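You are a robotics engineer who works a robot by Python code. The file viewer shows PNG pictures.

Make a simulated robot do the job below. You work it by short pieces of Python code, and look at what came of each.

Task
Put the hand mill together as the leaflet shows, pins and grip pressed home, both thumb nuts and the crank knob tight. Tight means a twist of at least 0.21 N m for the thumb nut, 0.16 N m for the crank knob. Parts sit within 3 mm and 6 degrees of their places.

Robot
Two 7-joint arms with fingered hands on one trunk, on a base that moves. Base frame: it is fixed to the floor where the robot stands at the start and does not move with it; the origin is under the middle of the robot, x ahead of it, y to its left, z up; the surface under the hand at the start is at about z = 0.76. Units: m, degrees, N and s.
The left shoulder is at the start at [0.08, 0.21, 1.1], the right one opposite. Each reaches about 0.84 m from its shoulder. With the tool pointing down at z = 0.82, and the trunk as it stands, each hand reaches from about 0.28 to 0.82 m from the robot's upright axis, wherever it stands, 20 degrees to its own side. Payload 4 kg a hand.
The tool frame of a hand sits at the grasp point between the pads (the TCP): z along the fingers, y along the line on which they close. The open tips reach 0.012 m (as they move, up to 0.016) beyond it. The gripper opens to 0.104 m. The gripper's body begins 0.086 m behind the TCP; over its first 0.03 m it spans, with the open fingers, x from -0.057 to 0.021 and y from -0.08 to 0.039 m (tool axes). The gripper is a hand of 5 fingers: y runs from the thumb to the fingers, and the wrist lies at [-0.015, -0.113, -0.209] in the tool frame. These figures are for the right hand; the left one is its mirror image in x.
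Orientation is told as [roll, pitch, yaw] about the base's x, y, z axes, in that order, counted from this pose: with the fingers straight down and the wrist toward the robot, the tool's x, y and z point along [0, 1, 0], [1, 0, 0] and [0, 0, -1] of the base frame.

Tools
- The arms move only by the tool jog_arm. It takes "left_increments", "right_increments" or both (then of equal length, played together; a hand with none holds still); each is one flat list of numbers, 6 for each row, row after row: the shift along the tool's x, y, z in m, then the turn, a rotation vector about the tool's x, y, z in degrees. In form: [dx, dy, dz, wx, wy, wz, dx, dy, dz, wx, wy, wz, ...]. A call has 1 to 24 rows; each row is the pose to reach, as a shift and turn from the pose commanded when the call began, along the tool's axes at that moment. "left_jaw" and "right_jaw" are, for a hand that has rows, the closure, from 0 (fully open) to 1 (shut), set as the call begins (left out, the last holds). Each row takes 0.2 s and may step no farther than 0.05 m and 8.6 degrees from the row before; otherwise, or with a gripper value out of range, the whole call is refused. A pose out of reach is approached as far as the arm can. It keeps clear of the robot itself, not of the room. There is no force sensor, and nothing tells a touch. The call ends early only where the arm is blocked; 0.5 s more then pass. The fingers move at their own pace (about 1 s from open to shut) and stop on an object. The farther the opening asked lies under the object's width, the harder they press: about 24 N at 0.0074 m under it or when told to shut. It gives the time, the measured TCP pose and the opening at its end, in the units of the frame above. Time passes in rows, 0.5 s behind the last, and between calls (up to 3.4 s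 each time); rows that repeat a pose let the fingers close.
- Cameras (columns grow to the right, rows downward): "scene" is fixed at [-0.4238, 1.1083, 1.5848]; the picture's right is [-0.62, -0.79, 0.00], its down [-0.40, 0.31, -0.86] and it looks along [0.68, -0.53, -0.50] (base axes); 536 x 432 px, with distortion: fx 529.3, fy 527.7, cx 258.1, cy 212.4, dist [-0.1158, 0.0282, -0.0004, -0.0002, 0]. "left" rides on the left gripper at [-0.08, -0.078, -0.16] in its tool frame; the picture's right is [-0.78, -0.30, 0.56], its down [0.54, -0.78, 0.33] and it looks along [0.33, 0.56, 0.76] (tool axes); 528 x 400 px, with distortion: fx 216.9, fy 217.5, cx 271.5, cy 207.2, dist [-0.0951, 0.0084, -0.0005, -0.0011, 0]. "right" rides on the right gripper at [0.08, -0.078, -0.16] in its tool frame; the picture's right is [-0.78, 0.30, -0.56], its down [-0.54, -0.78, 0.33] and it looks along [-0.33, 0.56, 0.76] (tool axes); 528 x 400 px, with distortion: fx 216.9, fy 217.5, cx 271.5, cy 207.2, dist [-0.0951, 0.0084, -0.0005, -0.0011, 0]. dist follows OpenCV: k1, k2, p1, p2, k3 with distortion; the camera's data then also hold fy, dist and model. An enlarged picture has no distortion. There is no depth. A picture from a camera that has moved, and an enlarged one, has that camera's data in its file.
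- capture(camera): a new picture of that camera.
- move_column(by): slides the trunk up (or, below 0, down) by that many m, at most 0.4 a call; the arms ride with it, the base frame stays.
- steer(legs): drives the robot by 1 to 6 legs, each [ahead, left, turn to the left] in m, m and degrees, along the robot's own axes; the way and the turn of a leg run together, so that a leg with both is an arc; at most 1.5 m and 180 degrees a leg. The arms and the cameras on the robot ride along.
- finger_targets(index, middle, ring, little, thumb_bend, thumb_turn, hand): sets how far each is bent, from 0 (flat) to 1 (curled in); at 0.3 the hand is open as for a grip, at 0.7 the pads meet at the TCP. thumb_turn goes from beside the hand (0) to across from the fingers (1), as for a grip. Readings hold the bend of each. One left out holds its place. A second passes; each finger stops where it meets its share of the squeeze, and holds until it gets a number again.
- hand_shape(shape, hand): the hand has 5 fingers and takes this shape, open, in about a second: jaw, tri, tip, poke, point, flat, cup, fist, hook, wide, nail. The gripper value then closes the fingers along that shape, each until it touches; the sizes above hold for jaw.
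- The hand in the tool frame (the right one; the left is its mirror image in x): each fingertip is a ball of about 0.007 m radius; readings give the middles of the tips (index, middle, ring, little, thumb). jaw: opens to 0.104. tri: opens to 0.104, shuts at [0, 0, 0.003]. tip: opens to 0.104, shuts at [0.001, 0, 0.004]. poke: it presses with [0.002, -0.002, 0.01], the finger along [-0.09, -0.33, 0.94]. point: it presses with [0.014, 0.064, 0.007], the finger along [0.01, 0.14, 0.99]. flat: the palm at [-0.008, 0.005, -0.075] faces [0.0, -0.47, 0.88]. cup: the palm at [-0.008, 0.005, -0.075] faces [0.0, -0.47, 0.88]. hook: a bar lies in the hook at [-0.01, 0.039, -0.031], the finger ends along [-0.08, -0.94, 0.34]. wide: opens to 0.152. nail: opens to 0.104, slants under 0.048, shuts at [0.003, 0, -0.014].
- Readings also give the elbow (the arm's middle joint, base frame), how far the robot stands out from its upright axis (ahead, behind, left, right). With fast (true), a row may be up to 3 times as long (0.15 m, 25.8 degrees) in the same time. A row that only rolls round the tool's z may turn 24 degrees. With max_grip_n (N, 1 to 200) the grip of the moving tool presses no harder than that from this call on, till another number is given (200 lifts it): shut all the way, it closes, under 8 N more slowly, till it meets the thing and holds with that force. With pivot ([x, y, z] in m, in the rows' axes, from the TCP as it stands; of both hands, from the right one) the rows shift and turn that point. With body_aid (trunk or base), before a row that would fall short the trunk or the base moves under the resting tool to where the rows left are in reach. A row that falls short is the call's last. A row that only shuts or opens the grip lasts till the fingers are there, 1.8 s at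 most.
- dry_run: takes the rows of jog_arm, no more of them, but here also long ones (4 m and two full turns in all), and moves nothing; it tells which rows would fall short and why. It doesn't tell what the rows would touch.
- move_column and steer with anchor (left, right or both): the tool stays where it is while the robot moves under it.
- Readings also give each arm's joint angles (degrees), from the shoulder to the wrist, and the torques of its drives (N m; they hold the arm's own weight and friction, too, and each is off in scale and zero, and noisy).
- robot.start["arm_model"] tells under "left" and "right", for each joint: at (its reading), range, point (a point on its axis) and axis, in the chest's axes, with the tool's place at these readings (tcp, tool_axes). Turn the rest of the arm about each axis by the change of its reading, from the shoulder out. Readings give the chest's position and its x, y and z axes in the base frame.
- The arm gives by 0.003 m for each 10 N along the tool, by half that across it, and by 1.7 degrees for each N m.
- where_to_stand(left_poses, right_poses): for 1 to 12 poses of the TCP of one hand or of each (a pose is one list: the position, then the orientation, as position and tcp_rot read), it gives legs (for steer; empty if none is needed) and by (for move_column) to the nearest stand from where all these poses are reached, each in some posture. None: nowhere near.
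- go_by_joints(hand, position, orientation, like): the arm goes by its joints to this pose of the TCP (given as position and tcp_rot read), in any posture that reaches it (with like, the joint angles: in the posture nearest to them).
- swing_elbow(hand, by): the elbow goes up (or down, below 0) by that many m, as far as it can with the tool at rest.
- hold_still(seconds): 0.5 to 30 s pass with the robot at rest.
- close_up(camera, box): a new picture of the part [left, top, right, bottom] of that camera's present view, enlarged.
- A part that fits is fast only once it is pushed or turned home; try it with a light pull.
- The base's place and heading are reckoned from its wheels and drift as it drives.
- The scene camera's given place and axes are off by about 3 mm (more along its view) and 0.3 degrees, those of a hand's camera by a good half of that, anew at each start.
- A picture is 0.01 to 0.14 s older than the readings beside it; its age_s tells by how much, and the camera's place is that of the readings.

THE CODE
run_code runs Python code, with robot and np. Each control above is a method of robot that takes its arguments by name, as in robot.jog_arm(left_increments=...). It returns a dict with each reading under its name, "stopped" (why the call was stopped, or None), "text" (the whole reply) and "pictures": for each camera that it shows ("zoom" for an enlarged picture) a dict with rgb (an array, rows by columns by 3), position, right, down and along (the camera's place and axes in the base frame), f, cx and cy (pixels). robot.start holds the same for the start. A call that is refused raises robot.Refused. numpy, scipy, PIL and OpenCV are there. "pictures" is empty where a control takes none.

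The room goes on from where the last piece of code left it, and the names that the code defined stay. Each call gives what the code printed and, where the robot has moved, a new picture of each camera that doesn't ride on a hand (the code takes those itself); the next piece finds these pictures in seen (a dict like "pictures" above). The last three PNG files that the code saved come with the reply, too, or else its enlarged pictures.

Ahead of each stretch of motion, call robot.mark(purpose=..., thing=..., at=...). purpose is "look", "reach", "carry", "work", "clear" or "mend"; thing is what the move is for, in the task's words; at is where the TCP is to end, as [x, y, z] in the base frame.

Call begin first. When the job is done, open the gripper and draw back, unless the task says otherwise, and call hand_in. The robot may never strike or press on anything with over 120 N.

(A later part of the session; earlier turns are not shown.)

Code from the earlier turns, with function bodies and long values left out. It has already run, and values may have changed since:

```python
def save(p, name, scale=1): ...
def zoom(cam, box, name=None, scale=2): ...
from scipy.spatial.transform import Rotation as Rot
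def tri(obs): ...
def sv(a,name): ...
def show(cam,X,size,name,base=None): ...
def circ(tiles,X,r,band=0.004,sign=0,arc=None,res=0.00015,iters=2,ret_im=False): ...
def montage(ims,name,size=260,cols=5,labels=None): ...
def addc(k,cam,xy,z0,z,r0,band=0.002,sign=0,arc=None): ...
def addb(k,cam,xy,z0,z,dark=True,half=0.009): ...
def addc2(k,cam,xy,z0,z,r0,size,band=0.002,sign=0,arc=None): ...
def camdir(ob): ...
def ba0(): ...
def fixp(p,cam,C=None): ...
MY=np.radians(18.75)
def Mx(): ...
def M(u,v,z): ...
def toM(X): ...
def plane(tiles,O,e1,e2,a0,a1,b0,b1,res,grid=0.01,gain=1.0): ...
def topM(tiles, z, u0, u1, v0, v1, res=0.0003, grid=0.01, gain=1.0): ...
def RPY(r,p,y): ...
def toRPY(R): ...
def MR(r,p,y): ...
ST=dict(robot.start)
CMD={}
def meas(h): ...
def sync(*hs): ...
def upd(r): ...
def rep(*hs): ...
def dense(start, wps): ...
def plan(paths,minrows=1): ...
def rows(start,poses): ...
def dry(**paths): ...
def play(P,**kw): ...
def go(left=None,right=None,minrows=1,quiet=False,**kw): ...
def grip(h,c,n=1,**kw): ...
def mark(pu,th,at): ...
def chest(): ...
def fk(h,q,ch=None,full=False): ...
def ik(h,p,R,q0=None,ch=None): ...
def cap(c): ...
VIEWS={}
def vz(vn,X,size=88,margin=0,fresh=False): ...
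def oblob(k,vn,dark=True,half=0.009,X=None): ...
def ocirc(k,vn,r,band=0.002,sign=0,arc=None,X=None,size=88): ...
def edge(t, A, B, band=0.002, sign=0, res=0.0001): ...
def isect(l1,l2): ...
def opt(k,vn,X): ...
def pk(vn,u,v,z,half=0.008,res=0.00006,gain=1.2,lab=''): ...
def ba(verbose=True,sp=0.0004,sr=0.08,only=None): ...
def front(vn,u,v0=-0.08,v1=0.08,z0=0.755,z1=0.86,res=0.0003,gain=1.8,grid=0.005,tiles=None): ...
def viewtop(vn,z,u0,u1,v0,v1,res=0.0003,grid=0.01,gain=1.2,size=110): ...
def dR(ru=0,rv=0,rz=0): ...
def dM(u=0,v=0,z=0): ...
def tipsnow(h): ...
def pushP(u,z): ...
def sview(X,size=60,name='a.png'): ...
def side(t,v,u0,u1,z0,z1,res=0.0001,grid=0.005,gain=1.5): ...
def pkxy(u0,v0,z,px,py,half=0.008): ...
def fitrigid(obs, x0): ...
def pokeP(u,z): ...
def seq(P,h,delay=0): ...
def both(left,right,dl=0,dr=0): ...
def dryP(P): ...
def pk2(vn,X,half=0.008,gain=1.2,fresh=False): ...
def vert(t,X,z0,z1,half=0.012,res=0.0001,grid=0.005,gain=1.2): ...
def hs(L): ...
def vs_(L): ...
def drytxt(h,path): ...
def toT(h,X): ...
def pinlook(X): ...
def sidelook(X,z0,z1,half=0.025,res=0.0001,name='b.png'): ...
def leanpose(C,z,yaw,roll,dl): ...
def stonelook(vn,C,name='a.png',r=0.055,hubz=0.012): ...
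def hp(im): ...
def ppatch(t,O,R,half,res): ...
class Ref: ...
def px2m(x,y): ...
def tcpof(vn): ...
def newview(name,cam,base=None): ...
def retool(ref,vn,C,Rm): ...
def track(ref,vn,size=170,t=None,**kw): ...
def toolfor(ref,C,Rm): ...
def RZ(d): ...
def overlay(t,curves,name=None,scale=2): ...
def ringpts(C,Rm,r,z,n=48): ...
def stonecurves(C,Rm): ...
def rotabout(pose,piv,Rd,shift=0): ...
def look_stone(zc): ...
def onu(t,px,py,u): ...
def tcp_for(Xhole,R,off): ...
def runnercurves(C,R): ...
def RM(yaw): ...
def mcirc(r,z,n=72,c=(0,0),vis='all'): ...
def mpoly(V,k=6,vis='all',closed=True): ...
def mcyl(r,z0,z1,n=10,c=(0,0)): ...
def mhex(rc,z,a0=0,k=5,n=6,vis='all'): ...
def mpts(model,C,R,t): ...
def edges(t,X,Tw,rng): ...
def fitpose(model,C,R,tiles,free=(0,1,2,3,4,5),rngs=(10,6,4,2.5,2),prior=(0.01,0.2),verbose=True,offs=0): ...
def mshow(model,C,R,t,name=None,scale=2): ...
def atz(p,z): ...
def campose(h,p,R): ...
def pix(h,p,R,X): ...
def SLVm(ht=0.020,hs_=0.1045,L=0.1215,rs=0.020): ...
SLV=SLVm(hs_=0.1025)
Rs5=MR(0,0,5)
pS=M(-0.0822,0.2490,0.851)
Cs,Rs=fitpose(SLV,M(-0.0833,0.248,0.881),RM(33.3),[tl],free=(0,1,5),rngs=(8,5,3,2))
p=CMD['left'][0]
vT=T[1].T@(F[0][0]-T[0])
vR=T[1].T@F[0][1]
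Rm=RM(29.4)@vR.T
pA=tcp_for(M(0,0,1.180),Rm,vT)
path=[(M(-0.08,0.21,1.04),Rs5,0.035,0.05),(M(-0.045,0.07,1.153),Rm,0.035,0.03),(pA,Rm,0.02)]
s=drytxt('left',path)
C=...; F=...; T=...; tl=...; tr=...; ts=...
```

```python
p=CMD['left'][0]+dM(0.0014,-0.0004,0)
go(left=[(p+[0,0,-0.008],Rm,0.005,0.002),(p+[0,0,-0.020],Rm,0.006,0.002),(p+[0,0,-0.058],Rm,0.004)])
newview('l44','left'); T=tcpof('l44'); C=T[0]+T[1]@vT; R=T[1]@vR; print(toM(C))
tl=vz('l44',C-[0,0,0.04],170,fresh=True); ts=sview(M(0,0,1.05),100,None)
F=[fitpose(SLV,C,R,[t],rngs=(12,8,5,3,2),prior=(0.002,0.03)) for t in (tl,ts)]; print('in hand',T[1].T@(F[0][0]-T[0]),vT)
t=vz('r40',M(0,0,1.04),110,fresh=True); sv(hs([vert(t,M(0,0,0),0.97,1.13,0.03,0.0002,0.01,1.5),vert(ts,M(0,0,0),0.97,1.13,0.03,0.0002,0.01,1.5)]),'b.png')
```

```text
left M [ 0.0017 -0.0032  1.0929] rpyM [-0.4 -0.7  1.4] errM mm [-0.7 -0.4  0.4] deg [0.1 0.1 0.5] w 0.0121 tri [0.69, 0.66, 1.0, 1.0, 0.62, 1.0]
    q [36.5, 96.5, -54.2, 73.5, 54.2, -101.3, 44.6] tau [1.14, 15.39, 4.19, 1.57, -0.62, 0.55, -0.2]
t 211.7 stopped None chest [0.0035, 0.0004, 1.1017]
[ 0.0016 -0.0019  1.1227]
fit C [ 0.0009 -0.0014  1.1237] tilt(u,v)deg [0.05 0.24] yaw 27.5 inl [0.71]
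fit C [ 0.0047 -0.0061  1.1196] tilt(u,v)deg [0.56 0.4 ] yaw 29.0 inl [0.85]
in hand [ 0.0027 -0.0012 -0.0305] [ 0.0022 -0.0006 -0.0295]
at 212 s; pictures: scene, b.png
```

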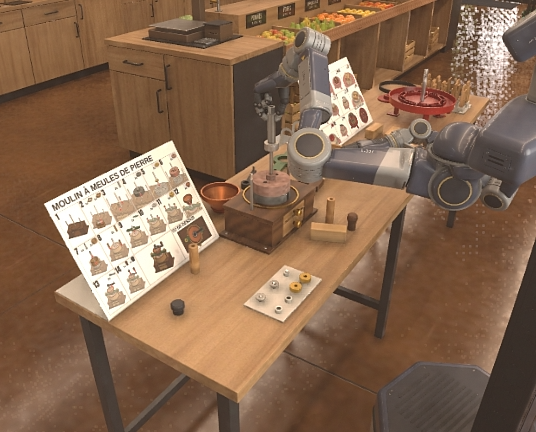

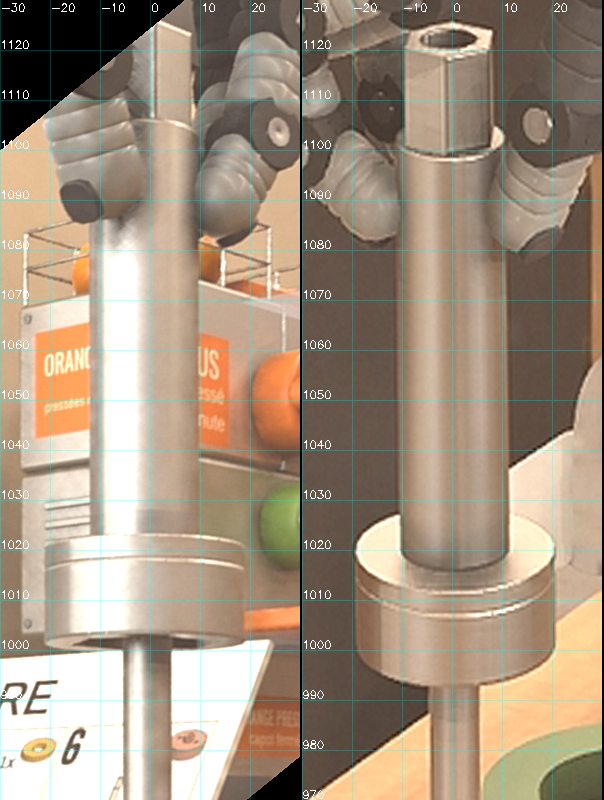

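```python
p=CMD['left'][0]+dM(0.0,0.0,0)
go(left=[(p+[0,0,-0.070],Rm,0.012,0.002),(p+[0,0,-0.083],Rm,0.003)])
newview('l45','left'); T=tcpof('l45'); C=T[0]+T[1]@vT; R=T[1]@vR; print(toM(C))
tl=vz('l45',C-[0,0,0.04],170,fresh=True); ts=sview(M(0,0,0.98),100,None)
F=[fitpose(SLV,C,R,[t],rngs=(12,8,5,3,2),prior=(0.002,0.03)) for t in (tl,ts)]; print('in hand',T[1].T@(F[0][0]-T[0]),vT)
t=vz('r40',M(0,0,0.925),50,fresh=True); sv(hs([vert(t,M(0,0,0),0.895,0.955,0.03,0.0001,0.005,1.5),vert(ts,M(0,0,0),0.895,0.955,0.03,0.0001,0.005,1.5)]),'b.png')
```

```text
left M [ 0.0023 -0.0022  1.0149] rpyM [-0.4 -1.   1.4] errM mm [-0.2  0.7  5.4] deg [ 0.1 -0.2  0.5] w 0.0115 tri [0.69, 0.66, 1.0, 1.0, 0.62, 1.0]
    q [40.0, 86.2, -60.0, 81.7, 49.4, -95.3, 48.8] tau [1.01, 11.48, 2.56, 1.16, -0.03, -0.25, -0.37]
t 214.2 stopped None chest [0.0014, 0.0009, 1.1049]
[0.0022 0.0006 1.0434]
fit C [0.0008 0.     1.0462] tilt(u,v)deg [-0.32 -0.25] yaw 24.6 inl [0.64]
fit C [ 0.0017 -0.0034  1.0435] tilt(u,v)deg [-0.17  0.4 ] yaw 26.3 inl [0.77]
in hand [ 0.0017 -0.002  -0.0322] [ 0.0022 -0.0006 -0.0295]
at 214 s; pictures: scene, b.png
```

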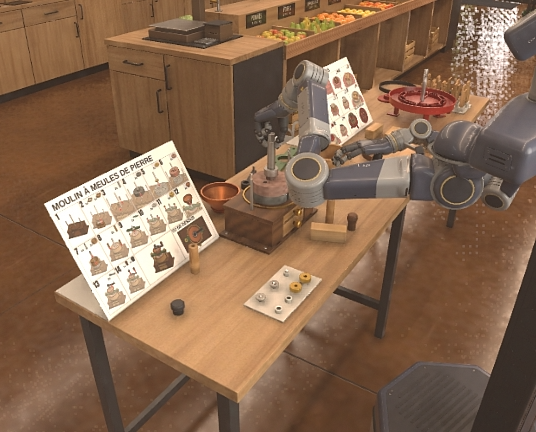

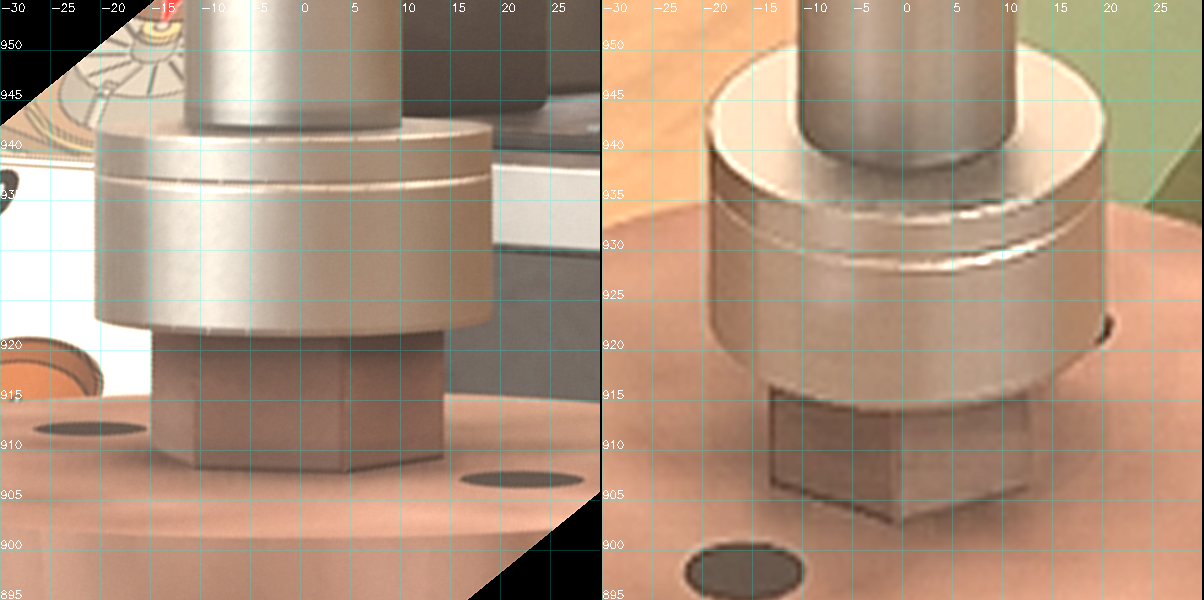

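```python
t=vz('r40',M(0,0,1.035),50,fresh=True); ts=sview(M(0,0,1.035),45,None); sv(hs([vert(t,M(0,0,0),1.01,1.06,0.02,0.00007,0.005,1.5),vert(ts,M(0,0,0),1.01,1.06,0.02,0.00007,0.005,1.5)]),'b.png')
C=F[0][0]; tl=vz('l45',C,60,fresh=True); print(toM(t['position']),toM(ts['position']))
sv(topM([tl],C[2]-0.001,-0.014,0.014,-0.014,0.014,0.00004,0.005,1.8),'a.png')
tl2=vz('l45',M(0,0,0.911),160,fresh=True); sv(topM([tl2],0.911,-0.05,0.05,-0.05,0.05,0.00015,0.01,1.5),'c.png')
```

```text
[-0.3159 -0.2778  0.9642] [-0.7026  1.1299  1.5839]
at 214 s; pictures: b.png, a.png, c.png
```

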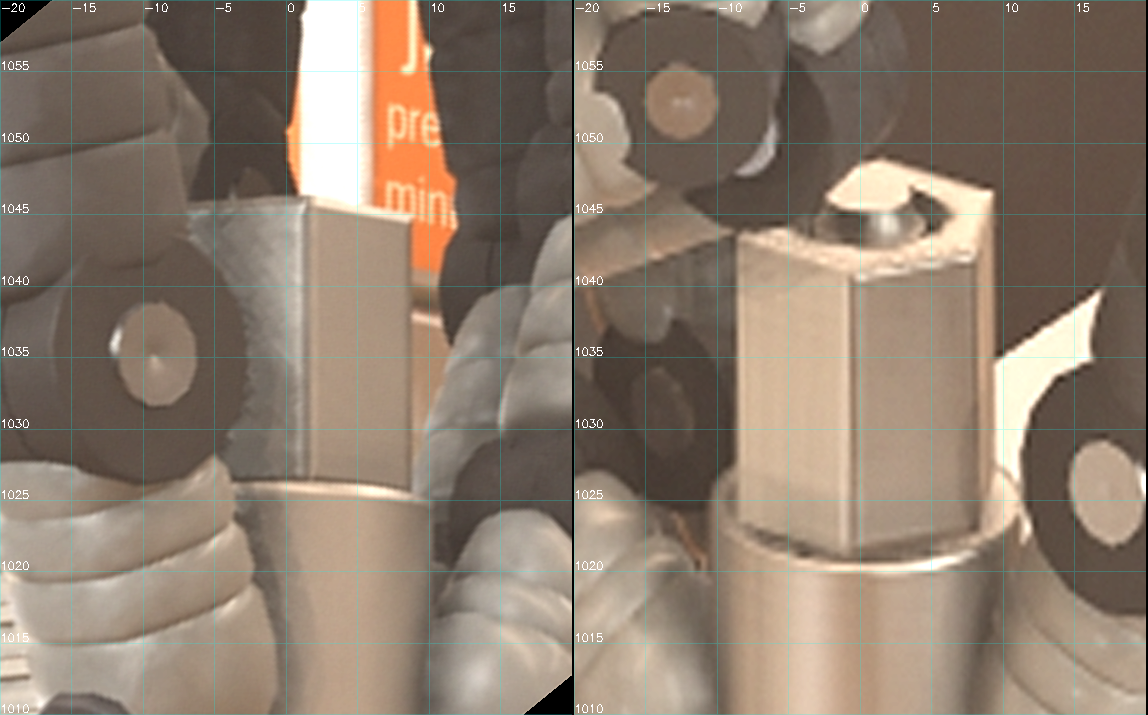

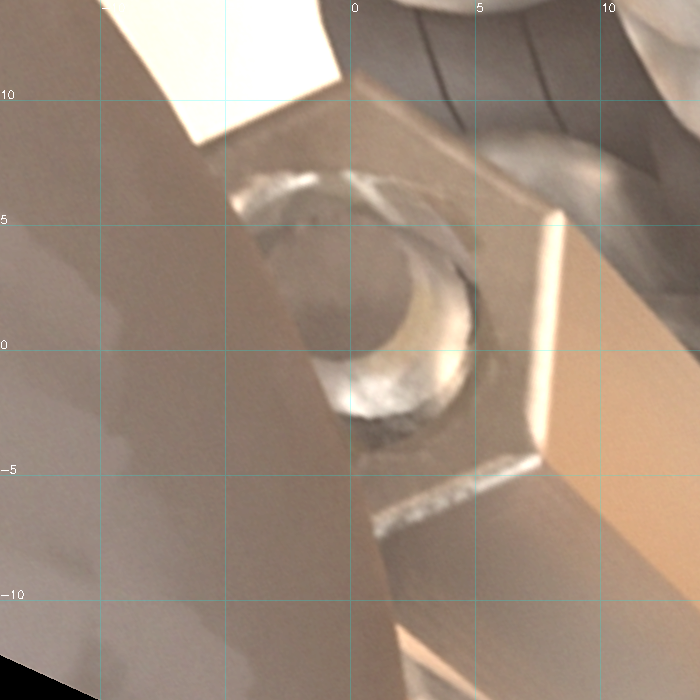

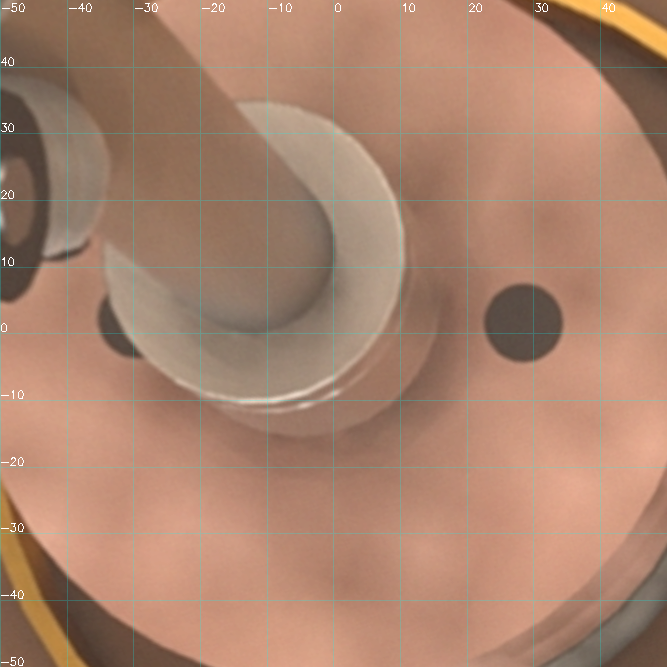

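```python
mark('work','steel sleeve',M(0,0,0.998))
p=CMD['left'][0]; ax=M(0,0,0)
pa,Ra=rotabout((p,Rm),ax,dR(0,0,5.0))
go(left=[(p+[0,0,0.005],Rm,0.005,0.001),(pa+[0,0,0.005],Ra,0.015,0.001),(pa+[0,0,-0.003],Ra,0.003)])
newview('l46','left'); T=tcpof('l46'); C=T[0]+T[1]@np.array([0.0017,-0.002,-0.031]); print(toM(C))
tl=vz('l46',C,60,fresh=True); sv(topM([tl],C[2],-0.014,0.014,-0.014,0.014,0.00004,0.005,1.8),'a.png')
t=vz('r40',M(0,0,0.925),50,fresh=True); ts=sview(M(0,0,0.925),50,None); sv(hs([vert(t,M(0,0,0),0.895,0.955,0.03,0.0001,0.005,1.5),vert(ts,M(0,0,0),0.895,0.955,0.03,0.0001,0.005,1.5)]),'b.png')
```

```text
left M [ 0.003  -0.0011  1.0057] rpyM [-0.4 -0.7  6.1] errM mm [ 0.3  1.5 -0.8] deg [0.1 0.1 0.2] w 0.011 tri [0.68, 0.66, 1.0, 1.0, 0.62, 1.0]
    q [38.8, 85.7, -61.0, 81.7, 46.9, -97.3, 53.8] tau [0.7, 15.52, 5.04, 1.75, -0.68, 0.52, -0.23]
t 215.8 stopped None chest [0.0032, 0.0013, 1.1046]
[-0.     -0.0008  1.0363]
at 216 s; pictures: scene, a.png, b.png
```

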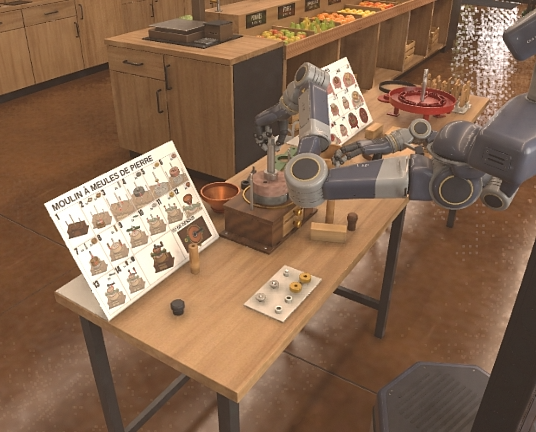

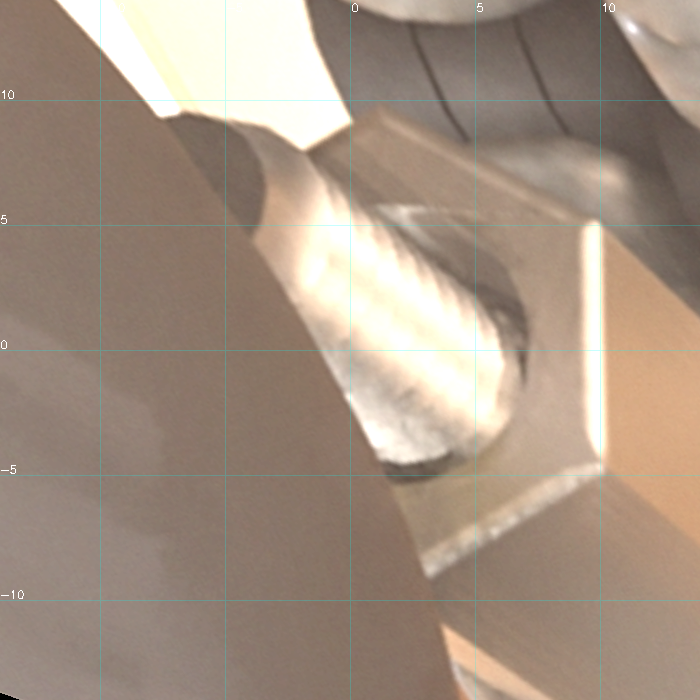

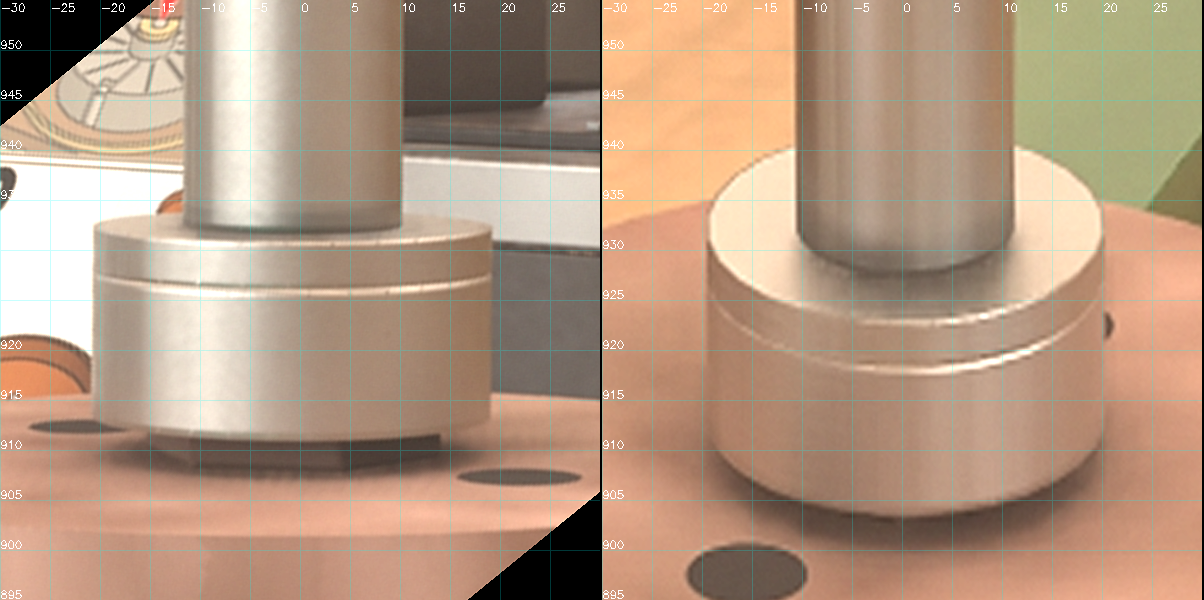

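```python
p=CMD['left'][0]
go(left=[(p+[0,0,-0.005],Ra,0.002)])
mark('clear','steel sleeve',M(0.036,0.307,0.875))
grip('left',0.5,max_grip_n=200)
t=vz('r40',M(0,0,0.925),50,fresh=True); t2=vz('r40',M(0,0,1.035),50,fresh=True); sv(hs([vert(t,M(0,0,0),0.895,0.955,0.03,0.0001,0.005,1.5),vert(t2,M(0,0,0),1.0,1.06,0.03,0.0001,0.005,1.5)]),'b.png')
Rt=MR(0,-12,-10); Ct=M(0.027,-0.432,0.826)
def tunpose(C,R,z,r=0.069):
    f=R[:,1].copy(); f[2]=0; f/=np.linalg.norm(f); return atz(np.array(C)-r*f,z)
Rt2=MR(0,-12,15)
hovT=tunpose(Ct,Rt,0.865)
print(drytxt('right',[(hovT,Rt),(atz(hovT,0.816),Rt,0.04,0),(atz(hovT,0.95),Rt),(tunpose(M(-0.02,-0.15,0),Rt2,1.12),Rt2)]))
p=CMD['left'][0]
pathL=[(p+[0,0,0.07],Ra,0.035,0.02),(M(0.0,0.16,1.05),MR(0,0,10),0.04,0.05),(M(0.036,0.307,0.875),MR(0,0,15),0.04)]
print(drytxt('left',pathL+[(M(0.036,0.307,0.825),MR(0,0,15),0.04)]))
```

```text
left M [ 0.0021 -0.003   1.0013] rpyM [-0.5 -0.8  6. ] errM mm [-0.6 -0.5 -0.2] deg [0.  0.  0.2] w 0.011 tri [0.68, 0.66, 1.0, 1.0, 0.62, 1.0]
    q [38.9, 85.1, -61.3, 81.9, 46.4, -97.0, 53.9] tau [0.19, 14.91, 4.53, 1.59, -0.43, 0.33, -0.26]
t 216.9 stopped None chest [0.003, 0.0012, 1.1047]
left M [ 0.0022 -0.0031  1.0011] rpyM [-0.3 -0.7  6.2] errM mm [-0.5 -0.5 -0.4] deg [0.2 0.1 0.3] w 0.0515 tri [0.5, 0.5, 0.96, 0.97, 0.5, 1.0]
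    q [38.9, 85.0, -61.3, 82.0, 46.4, -96.9, 53.9] tau [0.46, 14.42, 3.87, 1.31, -0.5, 0.19, -0.22]
t 218.5 stopped None chest [0.0029, 0.0011, 1.1047]
    tips [[-0.0081, 0.0326, 0.0033], [0.0084, 0.0325, 0.0036], [0.0253, -0.0068, -0.0561], [0.036, -0.0092, -0.0621], [0.0005, -0.0335, 0.0027]]
every row is in reach
every row is in reach
at 219 s; pictures: scene, b.png
```

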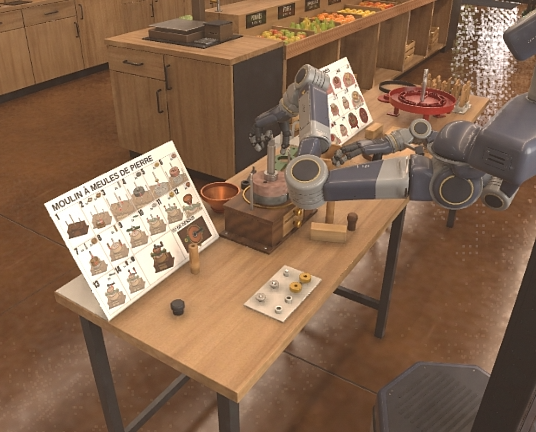

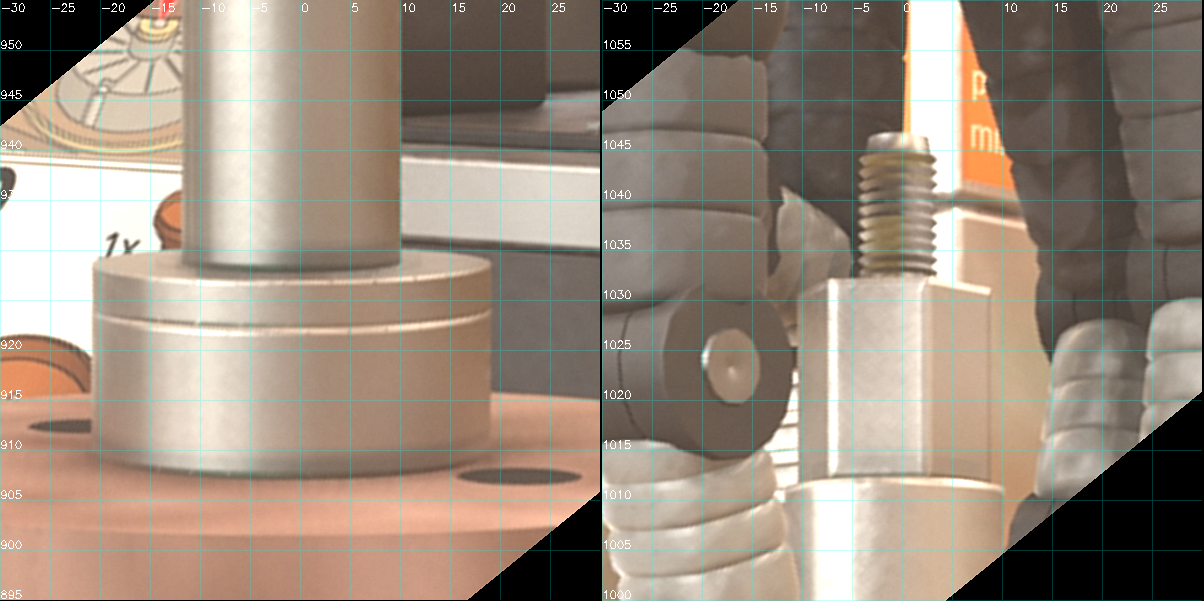

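```python
mark('reach','wooden tun',atz(hovT,0.816))
r=robot.hand_shape(shape='tri',hand='right'); upd(r)
r=play(both(pathL,[(M(-0.11,-0.33,0.89),MR(0,-20,15),0.04),(hovT,Rt,0.035)],0,0),right_jaw=0.55); rep()
newview('l50','left'); newview('r50','right'); print(toM(tcpof('r50')[0]),toM(tcpof('l50')[0]))
save(VIEWS['r50']['fix'],'a.png',2)
sv(viewtop('r50',0.826,-0.07,0.12,-0.53,-0.34,0.00022,0.01,1.3,size=130),'b.png')
save(VIEWS['l50']['fix'],'c.png',2)
```

```text
left M [0.0343 0.3076 0.8741] rpyM [ 0.1 -0.1 15.1] errM mm [-1.7  0.6 -0.9] deg [ 0.1 -0.1  0.1] w 0.0515 tri [0.5, 0.5, 0.95, 0.96, 0.5, 1.0]
    q [70.9, 67.9, -60.6, 70.5, 43.9, -73.1, 22.3] tau [1.02, 15.36, 4.05, 3.48, -0.03, 0.44, -0.29]
right M [-0.0414 -0.4193  0.8645] rpyM [ -0.1 -12.2 -10. ] errM mm [-0.4  0.7 -0.5] deg [-0.1 -0.2  0. ] w 0.0465 tri [0.52, 0.53, 0.95, 0.96, 0.52, 1.0]
    q [19.2, 55.0, -41.6, 69.0, 24.0, -63.4, 14.3] tau [-1.62, 11.58, 5.25, 5.81, 0.0, 0.79, -0.1]
t 223.3 stopped None chest [0.0035, 0.0003, 1.1057]
[-0.0416 -0.4193  0.8651] [0.0347 0.3064 0.8742]
at 223 s; pictures: scene, a.png, b.png, c.png
```

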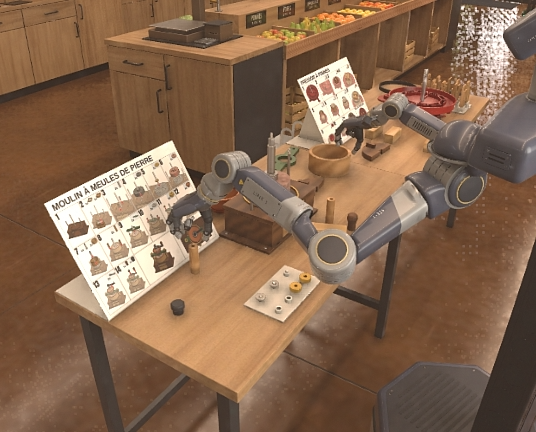

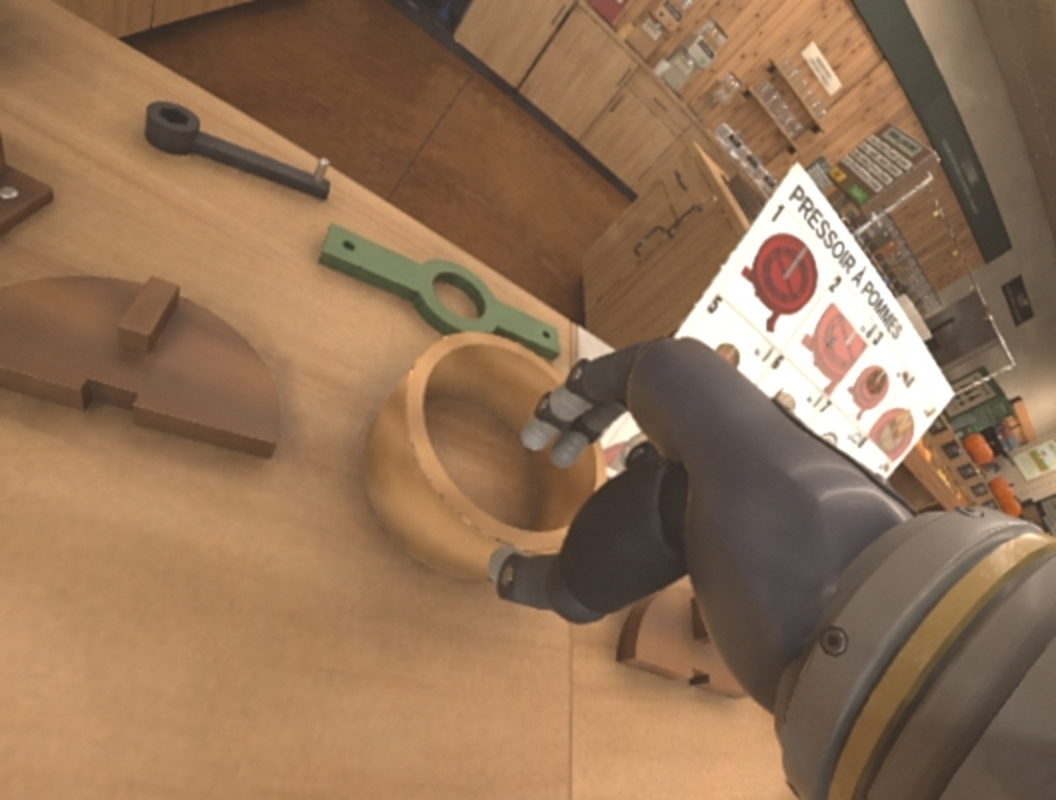

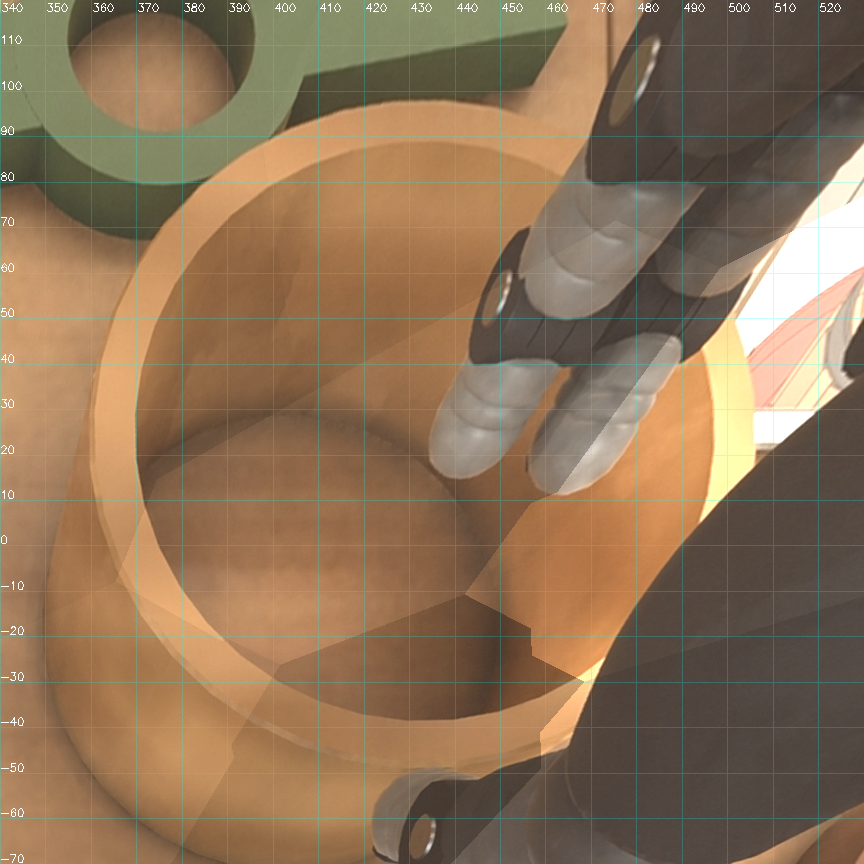

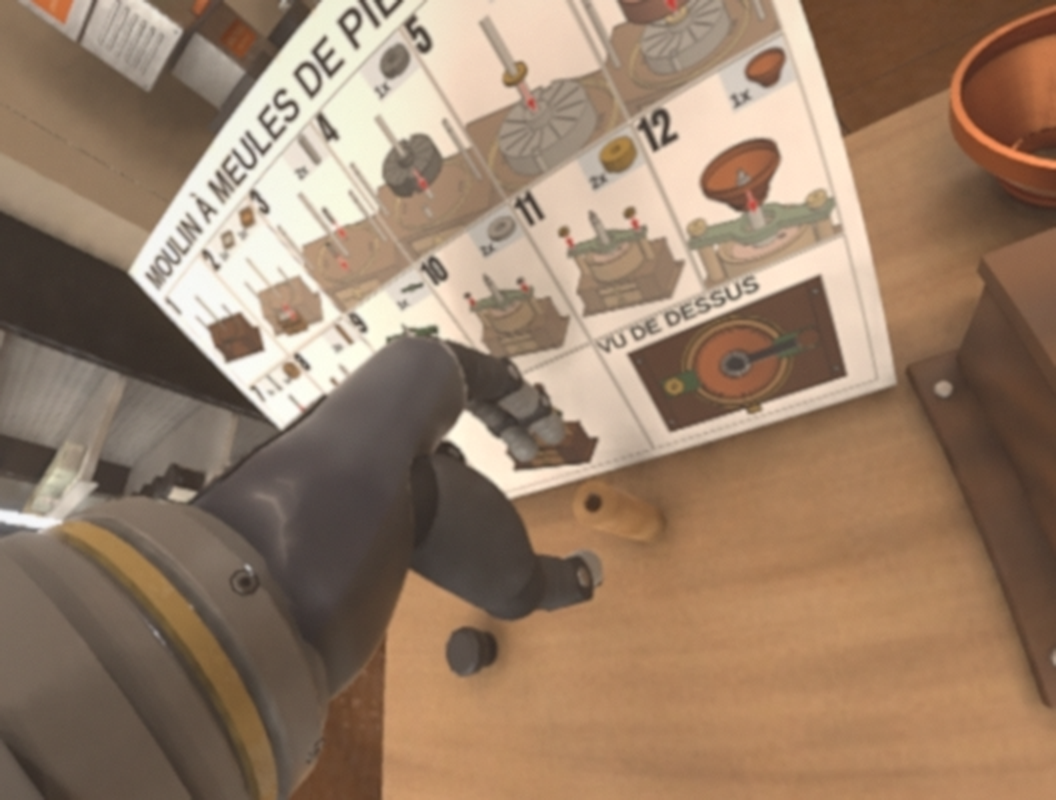

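```python
def TUNm(ro=0.073,ri=0.0637,H=0.066): return [mcirc(ro,0,90,vis='top'),mcirc(ri,0,90,vis='face'),mcirc(ro,-H,90,vis='bottom'),mcyl(ro,-0.005,-H+0.005,8)]
tr=vz('r50',M(0.02,-0.43,0.80),190,fresh=True); ts=sview(M(0.025,-0.433,0.80),70,None)
for ro,H in [(0.073,0.066),(0.0735,0.066),(0.074,0.065),(0.074,0.066)]:
    TUN=TUNm(ro,ro-0.0095,H); f=fitpose(TUN,M(0.025,-0.433,0.826),Mx(),[tr],free=(0,1,2),rngs=(5,3,2)); fitpose(TUN,*f,[ts],free=(0,1),rngs=(5,3,2))
sv(hs([mshow(TUN,*f,t,None,1) for t in (tr,ts)]),'a.png')
tc=vz('r50',M(0.2,-0.21,0.77),110,fresh=True); tc2=vz('r50',M(0.187,-0.146,0.78),45,fresh=True); tb=vz('r50',M(0.185,-0.39,0.774),140,fresh=True)
tk=vz('l50',M(-0.023,0.448,0.775),45,fresh=True)
sv(np.vstack([hs([tc['rgb'],tc2['rgb']]),hs([tb['rgb'],tk['rgb']])]).astype(np.uint8),'b.png')
z1=zoom('left',[300,130,440,236]); z2=zoom('left',[330,50,440,150]); sv(hs([z1['rgb'],z2['rgb']]).astype(np.uint8),'c.png')
```

```text
fit C [ 0.0253 -0.4332  0.826 ] tilt(u,v)deg [0. 0.] yaw 0.0 inl [0.57]
fit C [ 0.0256 -0.4324  0.826 ] tilt(u,v)deg [0. 0.] yaw 0.0 inl [0.77]
fit C [ 0.0263 -0.434   0.8248] tilt(u,v)deg [0. 0.] yaw 0.0 inl [0.59]
fit C [ 0.0267 -0.435   0.8248] tilt(u,v)deg [0. 0.] yaw 0.0 inl [0.71]
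fit C [ 0.0266 -0.4344  0.8241] tilt(u,v)deg [0. 0.] yaw 0.0 inl [0.4]
fit C [ 0.0272 -0.4357  0.8241] tilt(u,v)deg [0. 0.] yaw 0.0 inl [0.48]
fit C [ 0.0274 -0.4349  0.8236] tilt(u,v)deg [0. 0.] yaw 0.0 inl [0.52]
fit C [ 0.0277 -0.4373  0.8236] tilt(u,v)deg [0. 0.] yaw 0.0 inl [0.46]
at 223 s; pictures: a.png, b.png, c.png
```

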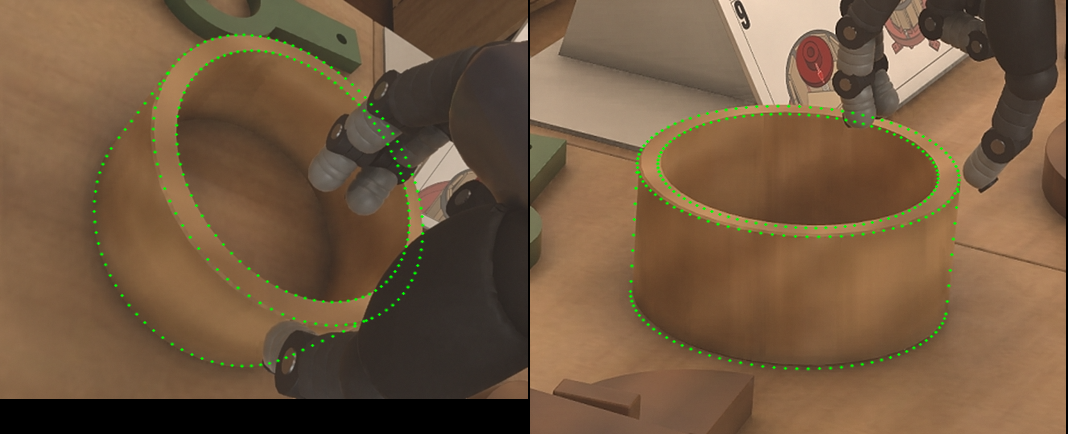

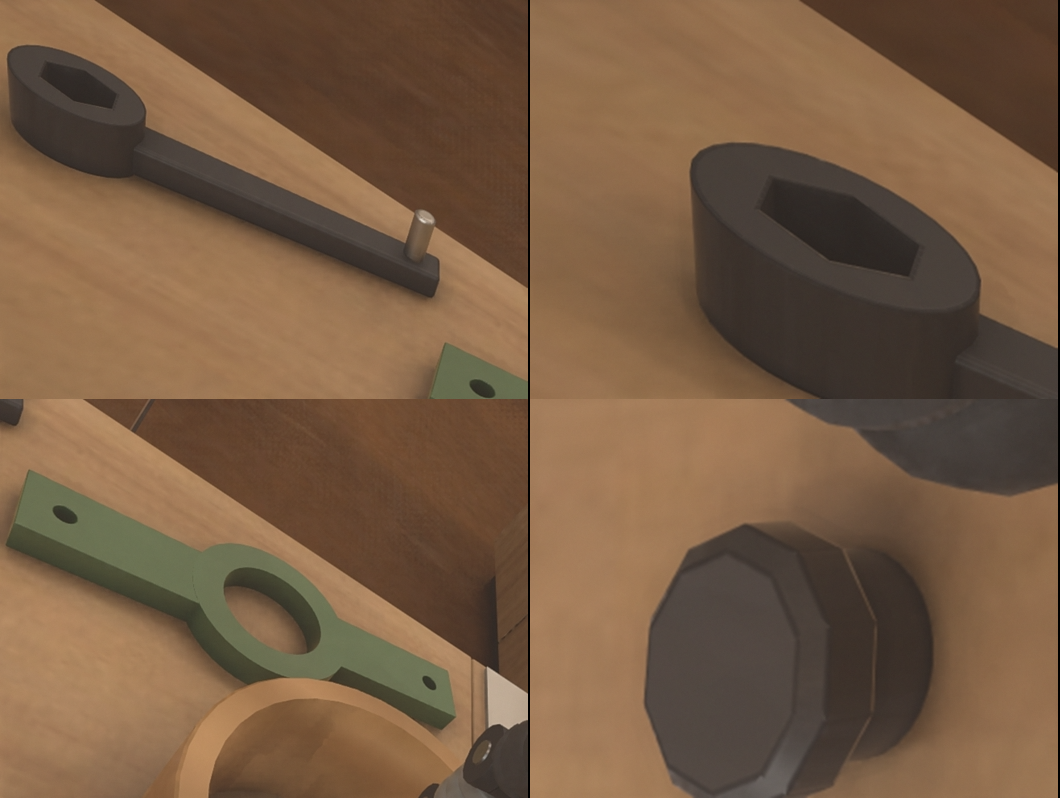

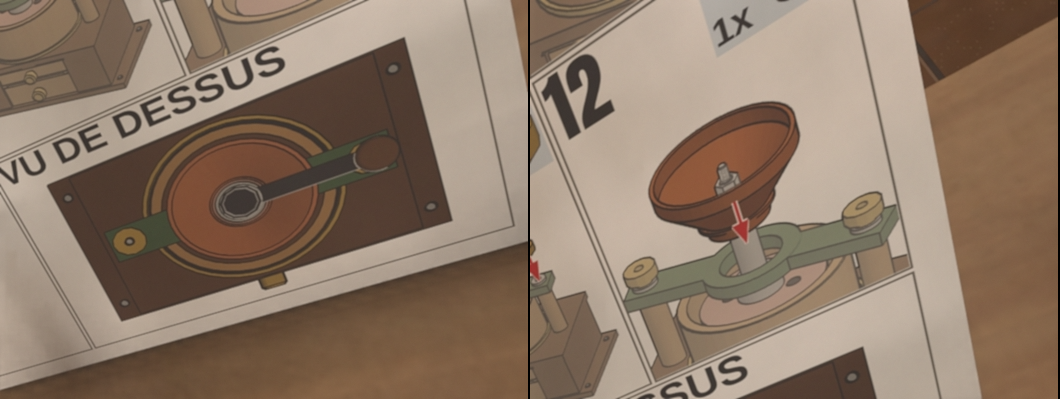

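```python
TUN=TUNm(0.073,0.0635,0.066)
SPC=[mcirc(0.012,0,40,vis='top'),mcirc(0.0047,0,24,vis='face'),mcyl(0.012,-0.006,-0.076,14),mcirc(0.012,-0.08,40,vis='bottom')]
tl=vz('l50',M(0.036,0.307,0.81),80,fresh=True); ts=sview(M(0.036,0.307,0.80),60,None)
fs=fitpose(SPC,M(0.036,0.307,0.8395),Mx(),[tl],free=(0,1),rngs=(10,5,3,2)); fs2=fitpose(SPC,*fs,[ts],free=(0,1),rngs=(6,3,2))
sv(hs([mshow(SPC,*fs,tl,None,1),mshow(SPC,*fs2,ts,None,1)]),'a.png')
Rt=MR(0,-17,-10); pT=tunpose(M(0.0253,-0.4332,0),Rt,0.8205,0.068)
print(toM(pT))
```

```text
fit C [0.0369 0.3049 0.8395] tilt(u,v)deg [0. 0.] yaw 0.0 inl [0.55]
fit C [0.0362 0.3051 0.8395] tilt(u,v)deg [0. 0.] yaw 0.0 inl [0.54]
[-0.0417 -0.4214  0.8205]
at 223 s; pictures: a.png
```

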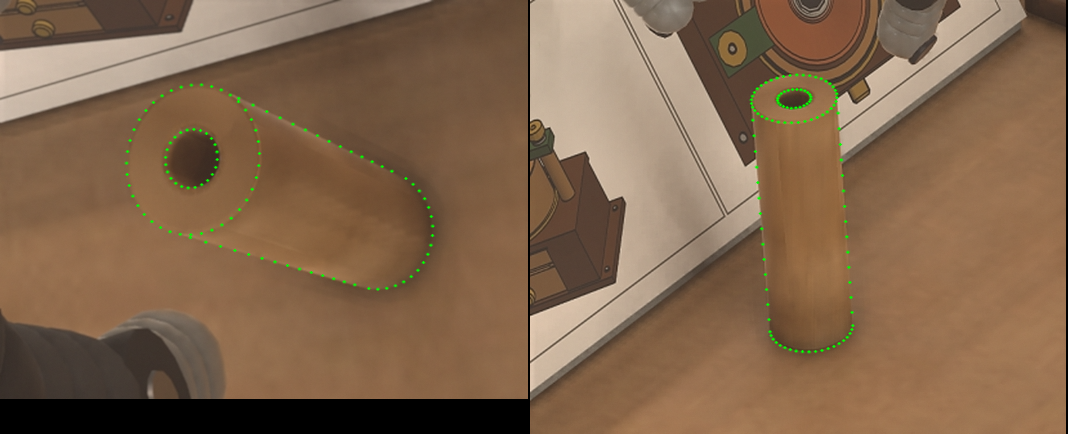

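```python
R15=MR(0,0,15); pSp=M(0.038,0.3052,0.828)
r=play(both([(pSp,R15,0.015)],[(pT,Rt,0.015)]),left_jaw=0.56,right_jaw=0.68); rep()
newview('l51','left'); newview('r51','right'); Tl=tcpof('l51'); Tr=tcpof('r51')
tl=vz('l51',M(0.036,0.305,0.82),130,fresh=True); tr=vz('r51',M(0.0,-0.43,0.81),220,fresh=True)
fs=fitpose(SPC,*fs,[tl],free=(0,1),rngs=(10,5,3,2)); print('spacer tool',Tl[1].T@(fs[0]-Tl[0]))
ft=fitpose(TUN,M(0.0253,-0.4332,0.826),Mx(),[tr],free=(0,1,2),rngs=(6,3,2)); print(toM(Tr[0]),'tun rel',(ft[0]-Tr[0])@Mx()@Rot.from_euler('z',-10,degrees=True).as_matrix())
ts=sview(M(-0.04,-0.42,0.82),40,None)
sv(hs([mshow(SPC,*fs,tl,None,1),mshow(TUN,*ft,tr,None,1),ts['rgb']]).astype(np.uint8),'a.png')
```

```text
left M [0.0377 0.3044 0.8272] rpyM [ 0.1 -0.1 15.1] errM mm [-0.3 -0.8 -0.8] deg [ 0.1 -0.1  0.1] w 0.0458 tri [0.53, 0.52, 0.95, 0.96, 0.51, 1.0]
    q [70.8, 63.8, -63.4, 68.7, 41.3, -67.7, 22.8] tau [1.01, 14.28, 3.72, 3.98, -0.19, 0.52, -0.28]
right M [-0.043  -0.4225  0.8214] rpyM [ -0.1 -17.   -9.8] errM mm [-1.3 -1.1  0.9] deg [-0.1  0.   0.1] w 0.0313 tri [0.57, 0.57, 0.95, 0.96, 0.58, 1.0]
    q [21.2, 47.2, -42.7, 70.1, 19.4, -52.9, 13.8] tau [-1.91, 10.39, 4.77, 6.02, 0.02, 0.84, -0.06]
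t 224.5 stopped None chest [0.0032, 0.0011, 1.1035]
fit C [0.0374 0.3042 0.8395] tilt(u,v)deg [0. 0.] yaw 0.0 inl [0.68]
spacer tool [ 0.0014 -0.0004 -0.0128]
fit C [ 0.0255 -0.4324  0.8252] tilt(u,v)deg [0. 0.] yaw 0.0 inl [0.51]
[-0.0427 -0.4213  0.8202] tun rel [0.069 0.001 0.005]
at 225 s; pictures: scene, a.png
```

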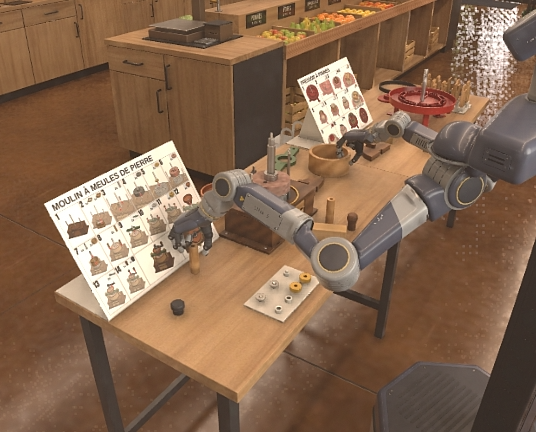

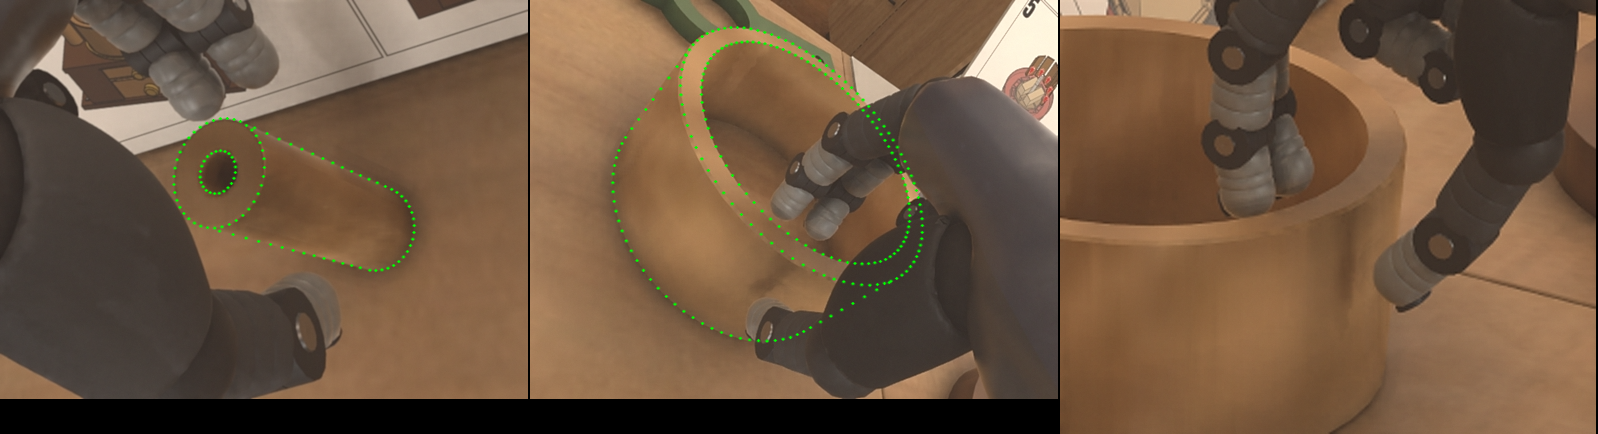

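```python
go(right=[(CMD['right'][0]+dM(0.0005,0.0008,-0.002),Rt,0.004)],quiet=True)
grip('right',1.0,max_grip_n=200)
mark('carry','wooden tun',M(-0.066,-0.018,0.92))
p=CMD['right'][0]
go(right=[(p+[0,0,0.008],Rt,0.004),(p+[0,0,0.035],Rt,0.012)])
newview('r52','right'); Tr=tcpof('r52'); print(ST['right_fingertips'])
C=ft[0]+[0,0,0.033]
tr=vz('r52',M(0.0,-0.43,0.84),220,fresh=True); ts=sview(C-[0,0,0.03],70,None)
sv(hs([mshow(TUN,C,Mx(),tr,None,1),mshow(TUN,C,Mx(),ts,None,1)]).astype(np.uint8),'a.png')
```

```text
right M [-0.0413 -0.4178  0.8187] rpyM [ -0.1 -16.8  -9.8] errM mm [-0.1  2.8  0.2] deg [-0.1  0.2  0.2] w 0.0009 tri [0.7, 0.69, 1.0, 1.0, 0.66, 1.0]
    q [20.7, 47.2, -42.7, 69.8, 19.1, -52.9, 14.3] tau [-0.93, 11.03, 5.15, 6.67, 0.02, 1.13, -0.14]
t 227.7 stopped None chest [0.0032, 0.0011, 1.1034]
    tips [[0.0092, 0.0061, 0.0038], [-0.0096, 0.0078, 0.0049], [-0.0249, -0.0062, -0.0654], [-0.0369, -0.0065, -0.0695], [-0.0028, -0.011, 0.0017]]
right M [-0.0416 -0.4182  0.855 ] rpyM [ -0.1 -16.8  -9.8] errM mm [-0.5  2.4  1.5] deg [-0.1  0.2  0.2] w 0.0011 tri [0.7, 0.69, 1.0, 1.0, 0.66, 1.0]
    q [20.4, 50.3, -41.4, 72.2, 20.5, -58.2, 14.4] tau [-2.01, 12.23, 5.65, 6.89, -0.01, 1.23, -0.06]
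t 229.1 stopped None chest [0.0034, 0.001, 1.1034]
[[0.0092, 0.0061, 0.0038], [-0.008, 0.007, 0.0047], [-0.0249, -0.0042, -0.066], [-0.0369, -0.0065, -0.0695], [-0.002, -0.0115, 0.0021]]
at 229 s; pictures: scene, a.png
```

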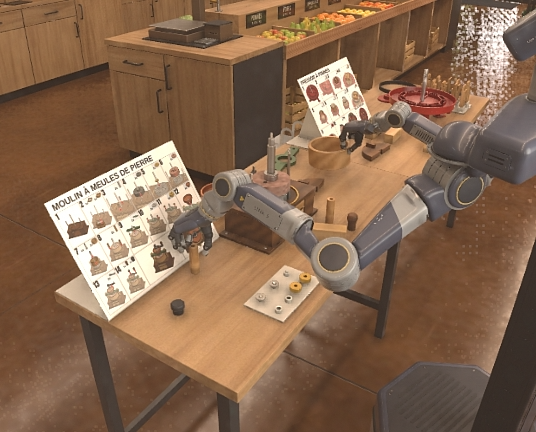

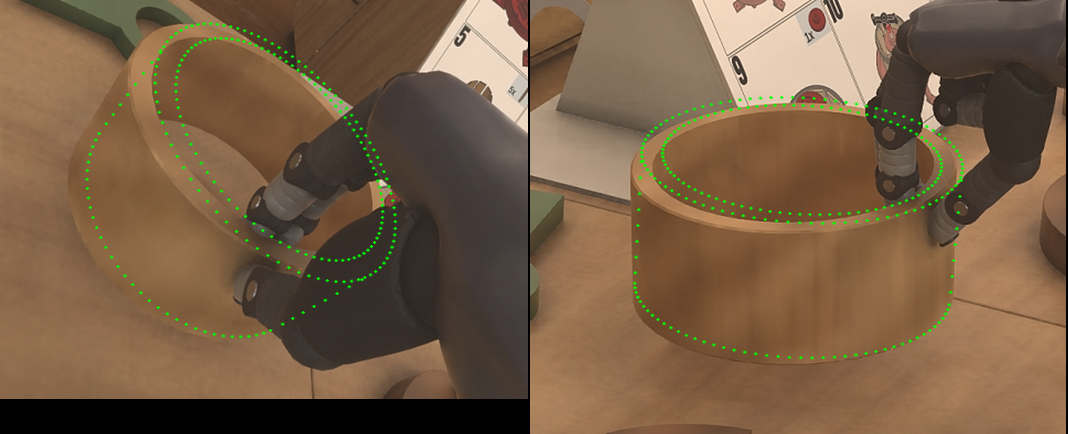

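```python
C0=C+dM(0.002,0.008,0)
f1=fitpose(TUN,C0,Mx(),[tr],free=(0,1,2,3,4),rngs=(14,10,6,3,2)); f2=fitpose(TUN,*f1,[ts],free=(0,1,2,3,4),rngs=(8,5,3,2),prior=(0.002,0.1))
sv(hs([mshow(TUN,*f1,tr,None,1),mshow(TUN,*f2,ts,None,1)]).astype(np.uint8),'a.png')
uT=Tr[1].T@(f1[0]-Tr[0]); uR=Tr[1].T@f1[1]; print(uT)
```

```text
fit C [ 0.0251 -0.4232  0.8564] tilt(u,v)deg [3.33 1.99] yaw -0.0 inl [0.6]
fit C [ 0.025  -0.4223  0.8587] tilt(u,v)deg [3.17 2.06] yaw -0.0 inl [0.81]
[0.007  0.0653 0.0154]
at 229 s; pictures: a.png
```

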